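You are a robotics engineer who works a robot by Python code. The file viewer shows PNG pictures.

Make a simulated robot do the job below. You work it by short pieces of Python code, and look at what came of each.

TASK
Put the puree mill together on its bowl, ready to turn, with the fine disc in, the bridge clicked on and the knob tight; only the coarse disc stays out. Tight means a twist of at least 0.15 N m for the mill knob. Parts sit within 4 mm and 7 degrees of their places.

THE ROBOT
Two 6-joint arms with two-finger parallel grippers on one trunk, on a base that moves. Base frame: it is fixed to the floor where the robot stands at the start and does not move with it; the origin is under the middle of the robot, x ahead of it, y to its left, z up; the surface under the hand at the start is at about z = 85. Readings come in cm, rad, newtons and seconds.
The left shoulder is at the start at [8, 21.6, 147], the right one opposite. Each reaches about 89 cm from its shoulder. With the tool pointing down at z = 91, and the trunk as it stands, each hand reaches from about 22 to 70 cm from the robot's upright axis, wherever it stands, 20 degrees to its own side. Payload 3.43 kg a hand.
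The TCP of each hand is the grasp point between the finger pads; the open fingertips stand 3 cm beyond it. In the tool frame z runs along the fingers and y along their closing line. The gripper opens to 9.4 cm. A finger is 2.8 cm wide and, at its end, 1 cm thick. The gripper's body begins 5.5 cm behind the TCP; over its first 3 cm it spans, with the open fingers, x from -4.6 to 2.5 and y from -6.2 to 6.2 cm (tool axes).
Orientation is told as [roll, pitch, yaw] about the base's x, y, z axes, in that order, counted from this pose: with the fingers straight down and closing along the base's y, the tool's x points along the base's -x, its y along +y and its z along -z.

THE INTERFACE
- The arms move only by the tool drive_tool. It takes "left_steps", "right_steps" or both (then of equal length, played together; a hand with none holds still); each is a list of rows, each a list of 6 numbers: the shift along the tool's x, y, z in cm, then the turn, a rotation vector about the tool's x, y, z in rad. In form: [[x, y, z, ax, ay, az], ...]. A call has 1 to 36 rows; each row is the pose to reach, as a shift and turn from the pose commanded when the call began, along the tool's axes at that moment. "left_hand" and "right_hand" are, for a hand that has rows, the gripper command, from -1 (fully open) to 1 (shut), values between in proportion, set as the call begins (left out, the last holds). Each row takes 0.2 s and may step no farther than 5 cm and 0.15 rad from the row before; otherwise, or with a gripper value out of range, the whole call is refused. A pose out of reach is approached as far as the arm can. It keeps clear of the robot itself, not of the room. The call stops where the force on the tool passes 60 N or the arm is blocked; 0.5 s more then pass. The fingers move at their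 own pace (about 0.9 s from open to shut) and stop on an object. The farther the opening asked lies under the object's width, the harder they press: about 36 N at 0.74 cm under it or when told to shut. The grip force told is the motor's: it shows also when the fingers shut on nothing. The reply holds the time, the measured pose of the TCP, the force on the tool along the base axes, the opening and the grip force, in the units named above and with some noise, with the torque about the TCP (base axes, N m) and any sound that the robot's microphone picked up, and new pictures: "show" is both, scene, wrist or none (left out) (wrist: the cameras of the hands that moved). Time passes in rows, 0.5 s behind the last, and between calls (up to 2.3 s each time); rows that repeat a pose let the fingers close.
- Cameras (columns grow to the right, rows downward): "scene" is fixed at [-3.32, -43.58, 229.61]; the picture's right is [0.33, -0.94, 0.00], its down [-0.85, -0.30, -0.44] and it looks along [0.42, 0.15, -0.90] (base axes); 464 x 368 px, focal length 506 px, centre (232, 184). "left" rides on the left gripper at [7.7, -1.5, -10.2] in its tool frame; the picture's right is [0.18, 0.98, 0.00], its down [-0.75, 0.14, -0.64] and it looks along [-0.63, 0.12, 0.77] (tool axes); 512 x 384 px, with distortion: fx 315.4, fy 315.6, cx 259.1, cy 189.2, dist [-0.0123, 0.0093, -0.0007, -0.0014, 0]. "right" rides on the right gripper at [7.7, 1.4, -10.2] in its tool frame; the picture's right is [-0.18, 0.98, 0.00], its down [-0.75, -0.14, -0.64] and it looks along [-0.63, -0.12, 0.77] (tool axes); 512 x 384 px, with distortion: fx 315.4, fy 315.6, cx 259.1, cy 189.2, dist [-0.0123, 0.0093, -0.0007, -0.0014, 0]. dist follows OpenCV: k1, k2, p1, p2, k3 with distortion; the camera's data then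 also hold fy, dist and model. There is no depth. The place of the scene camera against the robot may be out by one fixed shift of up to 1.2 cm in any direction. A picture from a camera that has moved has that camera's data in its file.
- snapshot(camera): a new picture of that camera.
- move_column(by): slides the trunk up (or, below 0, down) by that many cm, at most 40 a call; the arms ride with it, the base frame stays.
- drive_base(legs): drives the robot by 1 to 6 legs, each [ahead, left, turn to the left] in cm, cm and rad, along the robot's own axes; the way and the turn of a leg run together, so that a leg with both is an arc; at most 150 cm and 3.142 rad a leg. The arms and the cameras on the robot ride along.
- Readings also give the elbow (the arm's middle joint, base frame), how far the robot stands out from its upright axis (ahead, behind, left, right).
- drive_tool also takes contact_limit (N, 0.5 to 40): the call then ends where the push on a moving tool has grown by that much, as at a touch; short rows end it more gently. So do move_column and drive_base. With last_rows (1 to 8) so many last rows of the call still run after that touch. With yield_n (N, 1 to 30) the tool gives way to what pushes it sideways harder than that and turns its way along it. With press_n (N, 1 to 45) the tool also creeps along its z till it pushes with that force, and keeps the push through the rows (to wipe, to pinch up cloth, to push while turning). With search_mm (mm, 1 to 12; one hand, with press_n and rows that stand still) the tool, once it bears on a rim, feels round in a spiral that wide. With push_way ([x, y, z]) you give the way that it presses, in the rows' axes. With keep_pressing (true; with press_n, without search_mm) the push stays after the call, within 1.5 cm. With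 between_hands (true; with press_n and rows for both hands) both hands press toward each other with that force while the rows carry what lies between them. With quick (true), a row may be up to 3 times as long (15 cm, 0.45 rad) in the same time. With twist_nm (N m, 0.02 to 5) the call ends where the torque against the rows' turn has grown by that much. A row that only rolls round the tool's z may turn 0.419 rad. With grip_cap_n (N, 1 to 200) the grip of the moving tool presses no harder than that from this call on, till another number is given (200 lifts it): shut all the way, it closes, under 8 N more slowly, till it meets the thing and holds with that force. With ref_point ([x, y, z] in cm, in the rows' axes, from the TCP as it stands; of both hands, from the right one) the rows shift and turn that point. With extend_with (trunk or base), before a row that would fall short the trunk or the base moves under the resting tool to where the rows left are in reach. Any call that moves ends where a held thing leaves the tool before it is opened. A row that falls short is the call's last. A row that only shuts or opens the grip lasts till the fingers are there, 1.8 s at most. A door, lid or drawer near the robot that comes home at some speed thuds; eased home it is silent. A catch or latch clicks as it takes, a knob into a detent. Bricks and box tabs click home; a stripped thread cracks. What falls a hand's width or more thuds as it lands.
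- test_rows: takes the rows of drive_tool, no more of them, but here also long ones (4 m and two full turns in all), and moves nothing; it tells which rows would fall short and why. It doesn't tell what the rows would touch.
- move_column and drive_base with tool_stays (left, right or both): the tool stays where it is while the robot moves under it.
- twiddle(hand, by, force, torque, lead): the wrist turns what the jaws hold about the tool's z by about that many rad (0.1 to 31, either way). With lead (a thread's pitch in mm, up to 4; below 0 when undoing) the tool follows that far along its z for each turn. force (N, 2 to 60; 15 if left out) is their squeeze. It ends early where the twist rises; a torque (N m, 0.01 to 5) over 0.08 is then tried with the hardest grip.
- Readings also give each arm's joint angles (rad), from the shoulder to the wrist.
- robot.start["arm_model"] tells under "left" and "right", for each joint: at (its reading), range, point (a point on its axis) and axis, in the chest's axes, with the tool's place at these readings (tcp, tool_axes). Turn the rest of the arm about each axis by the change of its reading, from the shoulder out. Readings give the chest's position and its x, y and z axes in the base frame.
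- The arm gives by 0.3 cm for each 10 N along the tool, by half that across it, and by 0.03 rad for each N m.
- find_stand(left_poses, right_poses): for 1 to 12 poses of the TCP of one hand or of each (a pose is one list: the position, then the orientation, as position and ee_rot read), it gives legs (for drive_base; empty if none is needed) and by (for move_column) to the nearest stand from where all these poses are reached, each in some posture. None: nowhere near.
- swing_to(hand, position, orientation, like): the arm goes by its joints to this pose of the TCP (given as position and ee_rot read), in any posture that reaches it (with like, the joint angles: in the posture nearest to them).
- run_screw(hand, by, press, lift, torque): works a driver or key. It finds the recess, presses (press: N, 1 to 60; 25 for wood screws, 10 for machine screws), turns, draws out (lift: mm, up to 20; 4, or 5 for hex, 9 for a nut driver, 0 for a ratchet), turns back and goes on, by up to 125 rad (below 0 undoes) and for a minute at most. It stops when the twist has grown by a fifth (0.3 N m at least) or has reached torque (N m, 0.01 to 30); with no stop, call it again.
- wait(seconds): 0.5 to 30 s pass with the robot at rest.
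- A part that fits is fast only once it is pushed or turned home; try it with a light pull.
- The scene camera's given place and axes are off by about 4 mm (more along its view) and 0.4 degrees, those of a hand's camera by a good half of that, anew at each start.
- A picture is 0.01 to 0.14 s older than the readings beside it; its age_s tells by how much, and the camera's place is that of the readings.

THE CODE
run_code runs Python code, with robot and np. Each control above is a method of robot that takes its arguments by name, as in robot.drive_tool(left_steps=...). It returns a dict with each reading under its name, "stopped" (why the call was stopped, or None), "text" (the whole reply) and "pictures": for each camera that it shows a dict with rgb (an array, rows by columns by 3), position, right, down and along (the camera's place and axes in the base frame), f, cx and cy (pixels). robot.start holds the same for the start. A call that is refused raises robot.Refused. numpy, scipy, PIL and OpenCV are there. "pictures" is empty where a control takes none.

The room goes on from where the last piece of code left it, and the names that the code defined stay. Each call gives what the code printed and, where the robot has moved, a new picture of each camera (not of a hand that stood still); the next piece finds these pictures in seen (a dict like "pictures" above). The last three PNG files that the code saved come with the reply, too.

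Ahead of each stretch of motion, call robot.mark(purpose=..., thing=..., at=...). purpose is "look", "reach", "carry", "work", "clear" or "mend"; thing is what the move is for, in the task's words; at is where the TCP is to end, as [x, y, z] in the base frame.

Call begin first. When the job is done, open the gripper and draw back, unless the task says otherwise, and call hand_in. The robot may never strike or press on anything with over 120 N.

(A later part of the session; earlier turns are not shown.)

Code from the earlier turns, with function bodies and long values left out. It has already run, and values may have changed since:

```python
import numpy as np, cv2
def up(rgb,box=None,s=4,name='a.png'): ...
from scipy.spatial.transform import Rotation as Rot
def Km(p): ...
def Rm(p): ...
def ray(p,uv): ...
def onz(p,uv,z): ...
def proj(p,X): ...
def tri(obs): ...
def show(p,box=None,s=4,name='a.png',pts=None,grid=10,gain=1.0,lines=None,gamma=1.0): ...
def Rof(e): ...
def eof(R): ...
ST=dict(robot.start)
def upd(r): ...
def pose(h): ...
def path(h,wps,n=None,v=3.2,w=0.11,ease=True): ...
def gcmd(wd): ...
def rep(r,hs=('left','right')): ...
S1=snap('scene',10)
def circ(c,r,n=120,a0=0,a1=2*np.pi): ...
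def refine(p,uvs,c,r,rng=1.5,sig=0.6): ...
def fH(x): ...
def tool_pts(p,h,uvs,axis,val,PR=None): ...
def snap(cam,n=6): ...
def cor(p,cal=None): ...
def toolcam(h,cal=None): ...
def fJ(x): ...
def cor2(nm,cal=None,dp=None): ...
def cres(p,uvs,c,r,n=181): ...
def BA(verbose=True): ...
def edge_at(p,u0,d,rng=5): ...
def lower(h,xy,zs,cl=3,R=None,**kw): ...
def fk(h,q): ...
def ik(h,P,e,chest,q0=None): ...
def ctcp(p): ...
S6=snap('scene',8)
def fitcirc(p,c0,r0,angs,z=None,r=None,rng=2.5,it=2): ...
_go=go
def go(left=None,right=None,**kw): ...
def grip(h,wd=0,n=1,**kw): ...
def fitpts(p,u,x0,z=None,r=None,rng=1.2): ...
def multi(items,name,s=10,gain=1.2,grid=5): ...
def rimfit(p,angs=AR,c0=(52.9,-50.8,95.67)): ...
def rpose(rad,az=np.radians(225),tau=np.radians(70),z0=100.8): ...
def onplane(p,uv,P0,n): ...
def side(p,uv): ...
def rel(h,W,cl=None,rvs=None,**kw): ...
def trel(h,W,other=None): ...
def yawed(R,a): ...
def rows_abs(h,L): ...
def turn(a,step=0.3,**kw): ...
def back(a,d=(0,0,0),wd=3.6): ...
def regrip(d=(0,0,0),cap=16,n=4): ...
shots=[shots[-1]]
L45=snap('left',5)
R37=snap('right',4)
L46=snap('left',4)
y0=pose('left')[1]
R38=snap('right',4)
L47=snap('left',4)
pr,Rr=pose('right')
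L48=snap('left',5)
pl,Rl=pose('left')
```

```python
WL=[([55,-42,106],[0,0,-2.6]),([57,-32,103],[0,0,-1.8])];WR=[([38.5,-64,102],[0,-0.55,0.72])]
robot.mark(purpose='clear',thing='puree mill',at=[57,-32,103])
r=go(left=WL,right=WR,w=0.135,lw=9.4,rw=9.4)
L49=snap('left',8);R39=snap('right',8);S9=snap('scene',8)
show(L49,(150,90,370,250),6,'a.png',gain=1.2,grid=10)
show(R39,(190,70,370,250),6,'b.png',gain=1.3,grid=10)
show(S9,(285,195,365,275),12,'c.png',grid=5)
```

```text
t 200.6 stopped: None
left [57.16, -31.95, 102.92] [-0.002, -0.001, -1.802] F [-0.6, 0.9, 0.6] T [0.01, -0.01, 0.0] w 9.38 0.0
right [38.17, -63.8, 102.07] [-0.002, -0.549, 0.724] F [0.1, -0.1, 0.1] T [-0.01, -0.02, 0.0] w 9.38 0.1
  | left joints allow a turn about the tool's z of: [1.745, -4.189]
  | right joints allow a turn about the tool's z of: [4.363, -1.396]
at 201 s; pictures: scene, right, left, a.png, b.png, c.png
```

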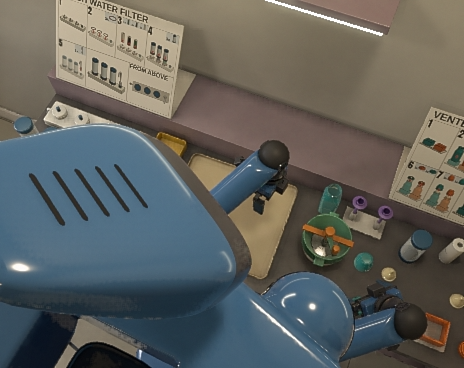

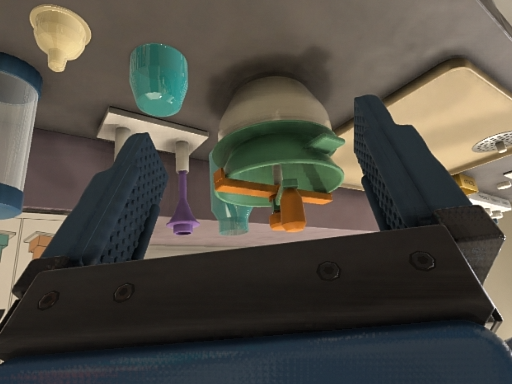

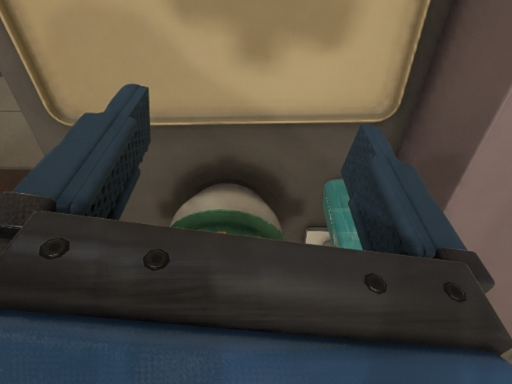

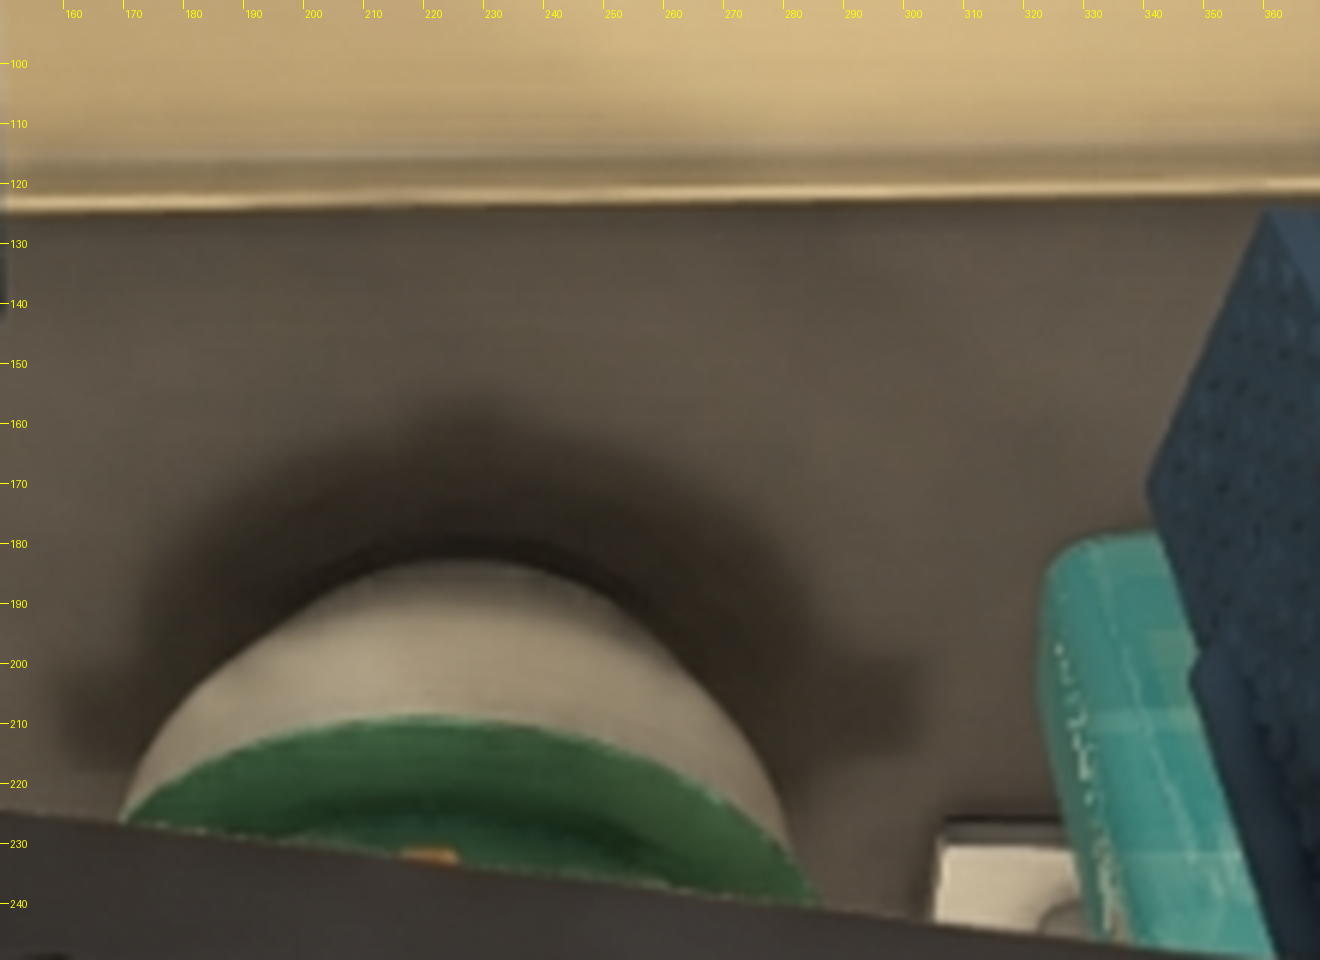

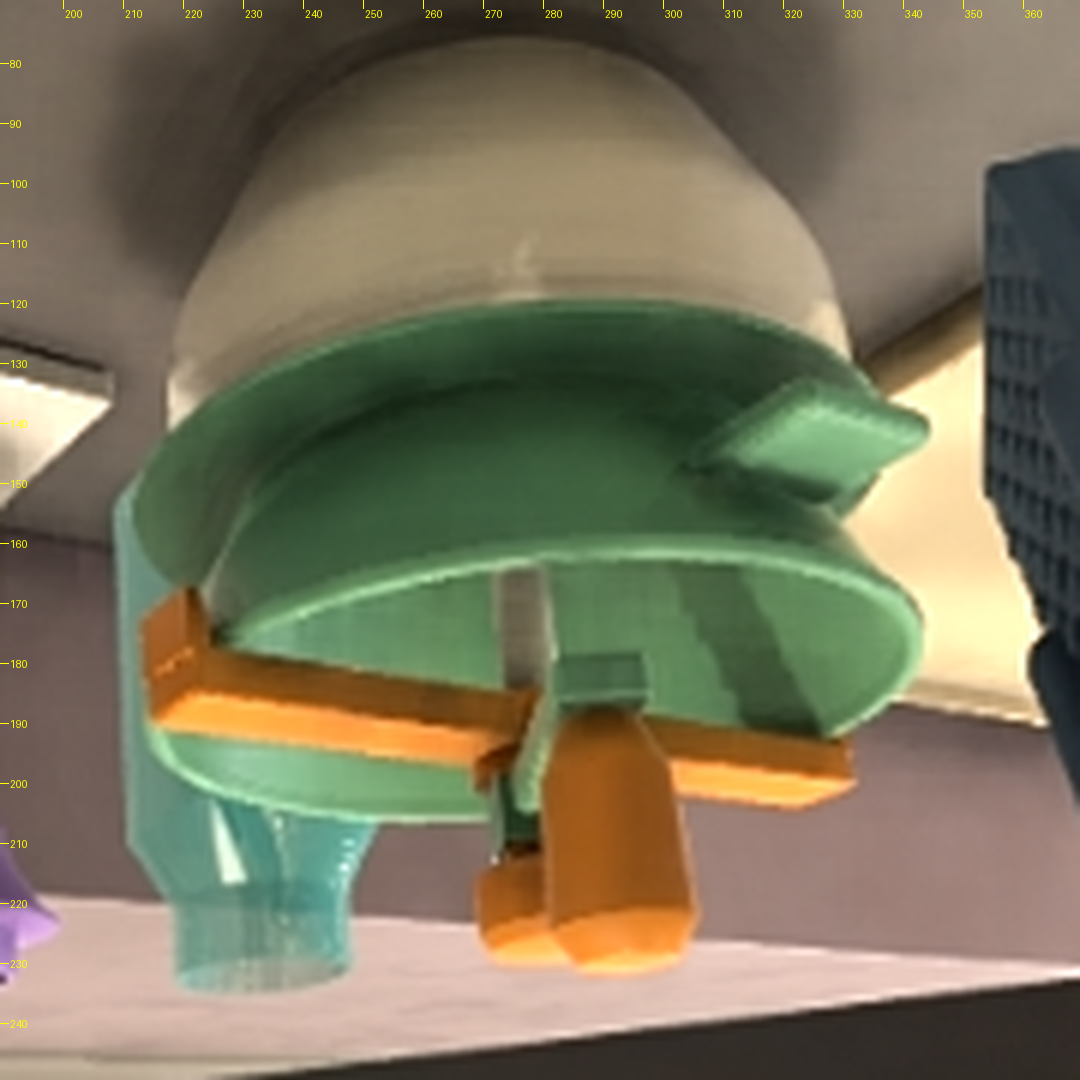

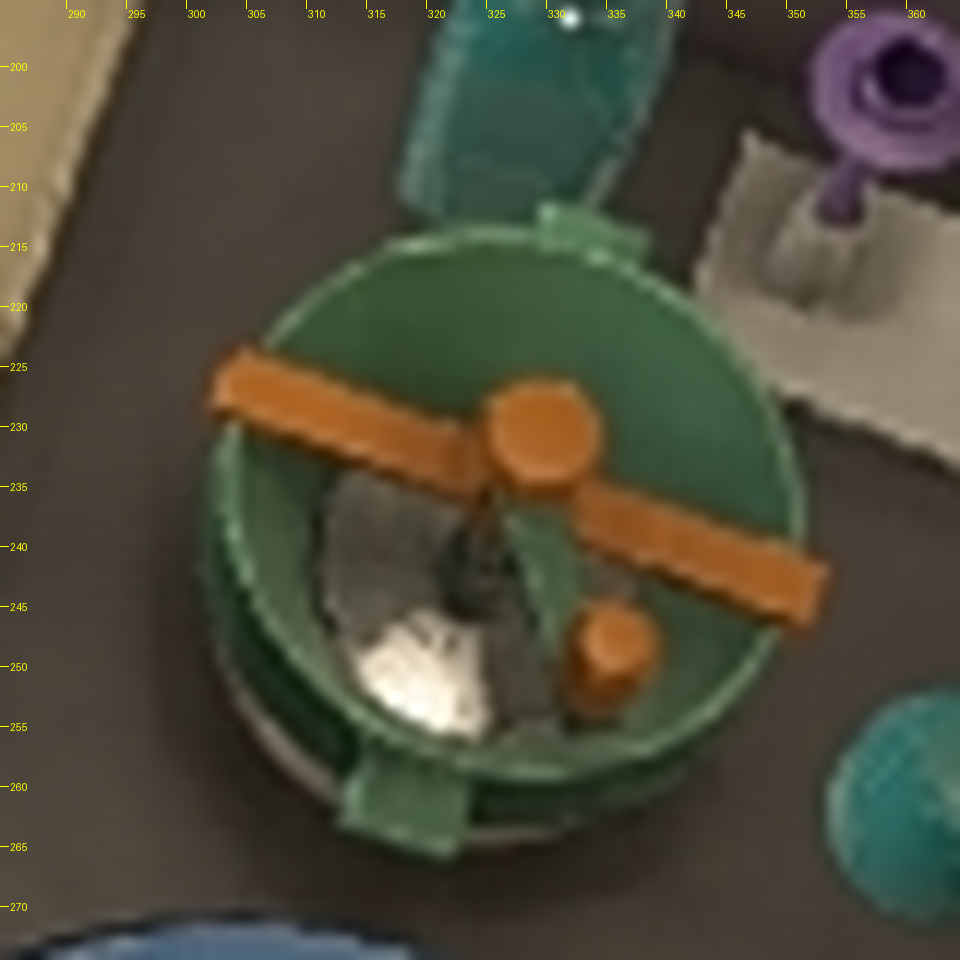

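```python
ang=list(range(-70,75,12))+list(range(110,160,12))+list(range(205,255,12))
for nm,p in (('S6',S6),('S9',S9)):
    x,e=fitcirc(p,(52.7,-51.0,95.85),6.8,ang,z=95.85,rng=0.9,it=2);print(nm,x,np.abs(e).max())
for nm,p in (('S1',S1),('S6',S6),('S9',S9)):
    print(nm,'bowl low edge',edge_at(p,(324,265.5),(0,1),1.8),edge_at(p,(307,258.5),(-1,1),1.8))
c=cor(R39)
rim,e=fitpts(R39,[(214,193),(223,200.5),(245,205.5),(268,206.3),(335,187),(343.3,176),(335,165),(315,160),(290,159),(260,163),(240,169.5)],[53,-51,95.7,6.8],r=6.8,rng=0.8);print('rim',rim,e)
fl,e=fitpts(R39,[(211.3,155),(218,142),(240,128),(265,121),(290,119),(315,122.5),(332,131),(216,164)],[53,-51,91.8,6.83],r=6.83,rng=0.8);print('flange',fl,e)
def lat(p,uv,c0):
    o=np.array(p['position']);v=ray(p,uv)[:2];v/=np.linalg.norm(v);d=c0[:2]-o[:2];return v[0]*d[1]-v[1]*d[0]
uL=(217.5+edge_at(R39,(217.5,134),(1,0),2),134);uR=(330+edge_at(R39,(330,124),(1,0),2),124)
print('bowl sides about flange centre',lat(c,uL,fl),lat(c,uR,fl))
c=cor(L49)
f2,e=fitpts(L49,[(170,226),(185,216),(205,210),(225,208.5),(250,213),(270,223),(283,234),(286.3,239.5)],[53,-51,91.8,6.83],z=91.75,rng=0.8);print('flange L',f2,e)
print(lat(c,(171+edge_at(L49,(171,221),(1,0),2),221),f2),lat(c,(279.5+edge_at(L49,(279.5,224),(1,0),2),224),f2))
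print('knob top',tri([(cor(L48),(251,98)),(cor(S9),(329.8,230.3))]))
```

```text
S6 [ 52.633 -50.909  95.85    6.744] 0.9
S9 [ 52.933 -51.147  95.85    6.723] 1.2
S1 bowl low edge 0.15 0.2
S6 bowl low edge 0.2 0.1
S9 bowl low edge -0.4 -0.95
rim [ 53.44  -50.883  95.709   6.8  ] [-0.2  0.4  0.5  0.8 -1.  -0.4  1.4  1.1  0.1 -0.1 -1. ]
flange [ 53.278 -50.98   91.838   6.83 ] [-0.1 -0.1  0.3  0.2 -0.3 -0.   0.   0.2]
bowl sides about flange centre 6.068136678699563 -6.386927089628211
flange L [ 52.904 -51.603  91.75    6.717] [-0.1  0.2 -0.1  0.1  0.3 -0.8 -0.2  0.4]
6.359303656653424 -5.874678613774271
knob top (array([ 52.764, -51.308, 100.691]), [array([-2.8, -0. ]), array([0.5, 0.3])])
at 201 s; pictures: none, as the robot has not moved
```

Request:
hand_in()

```text
Handed in.
```

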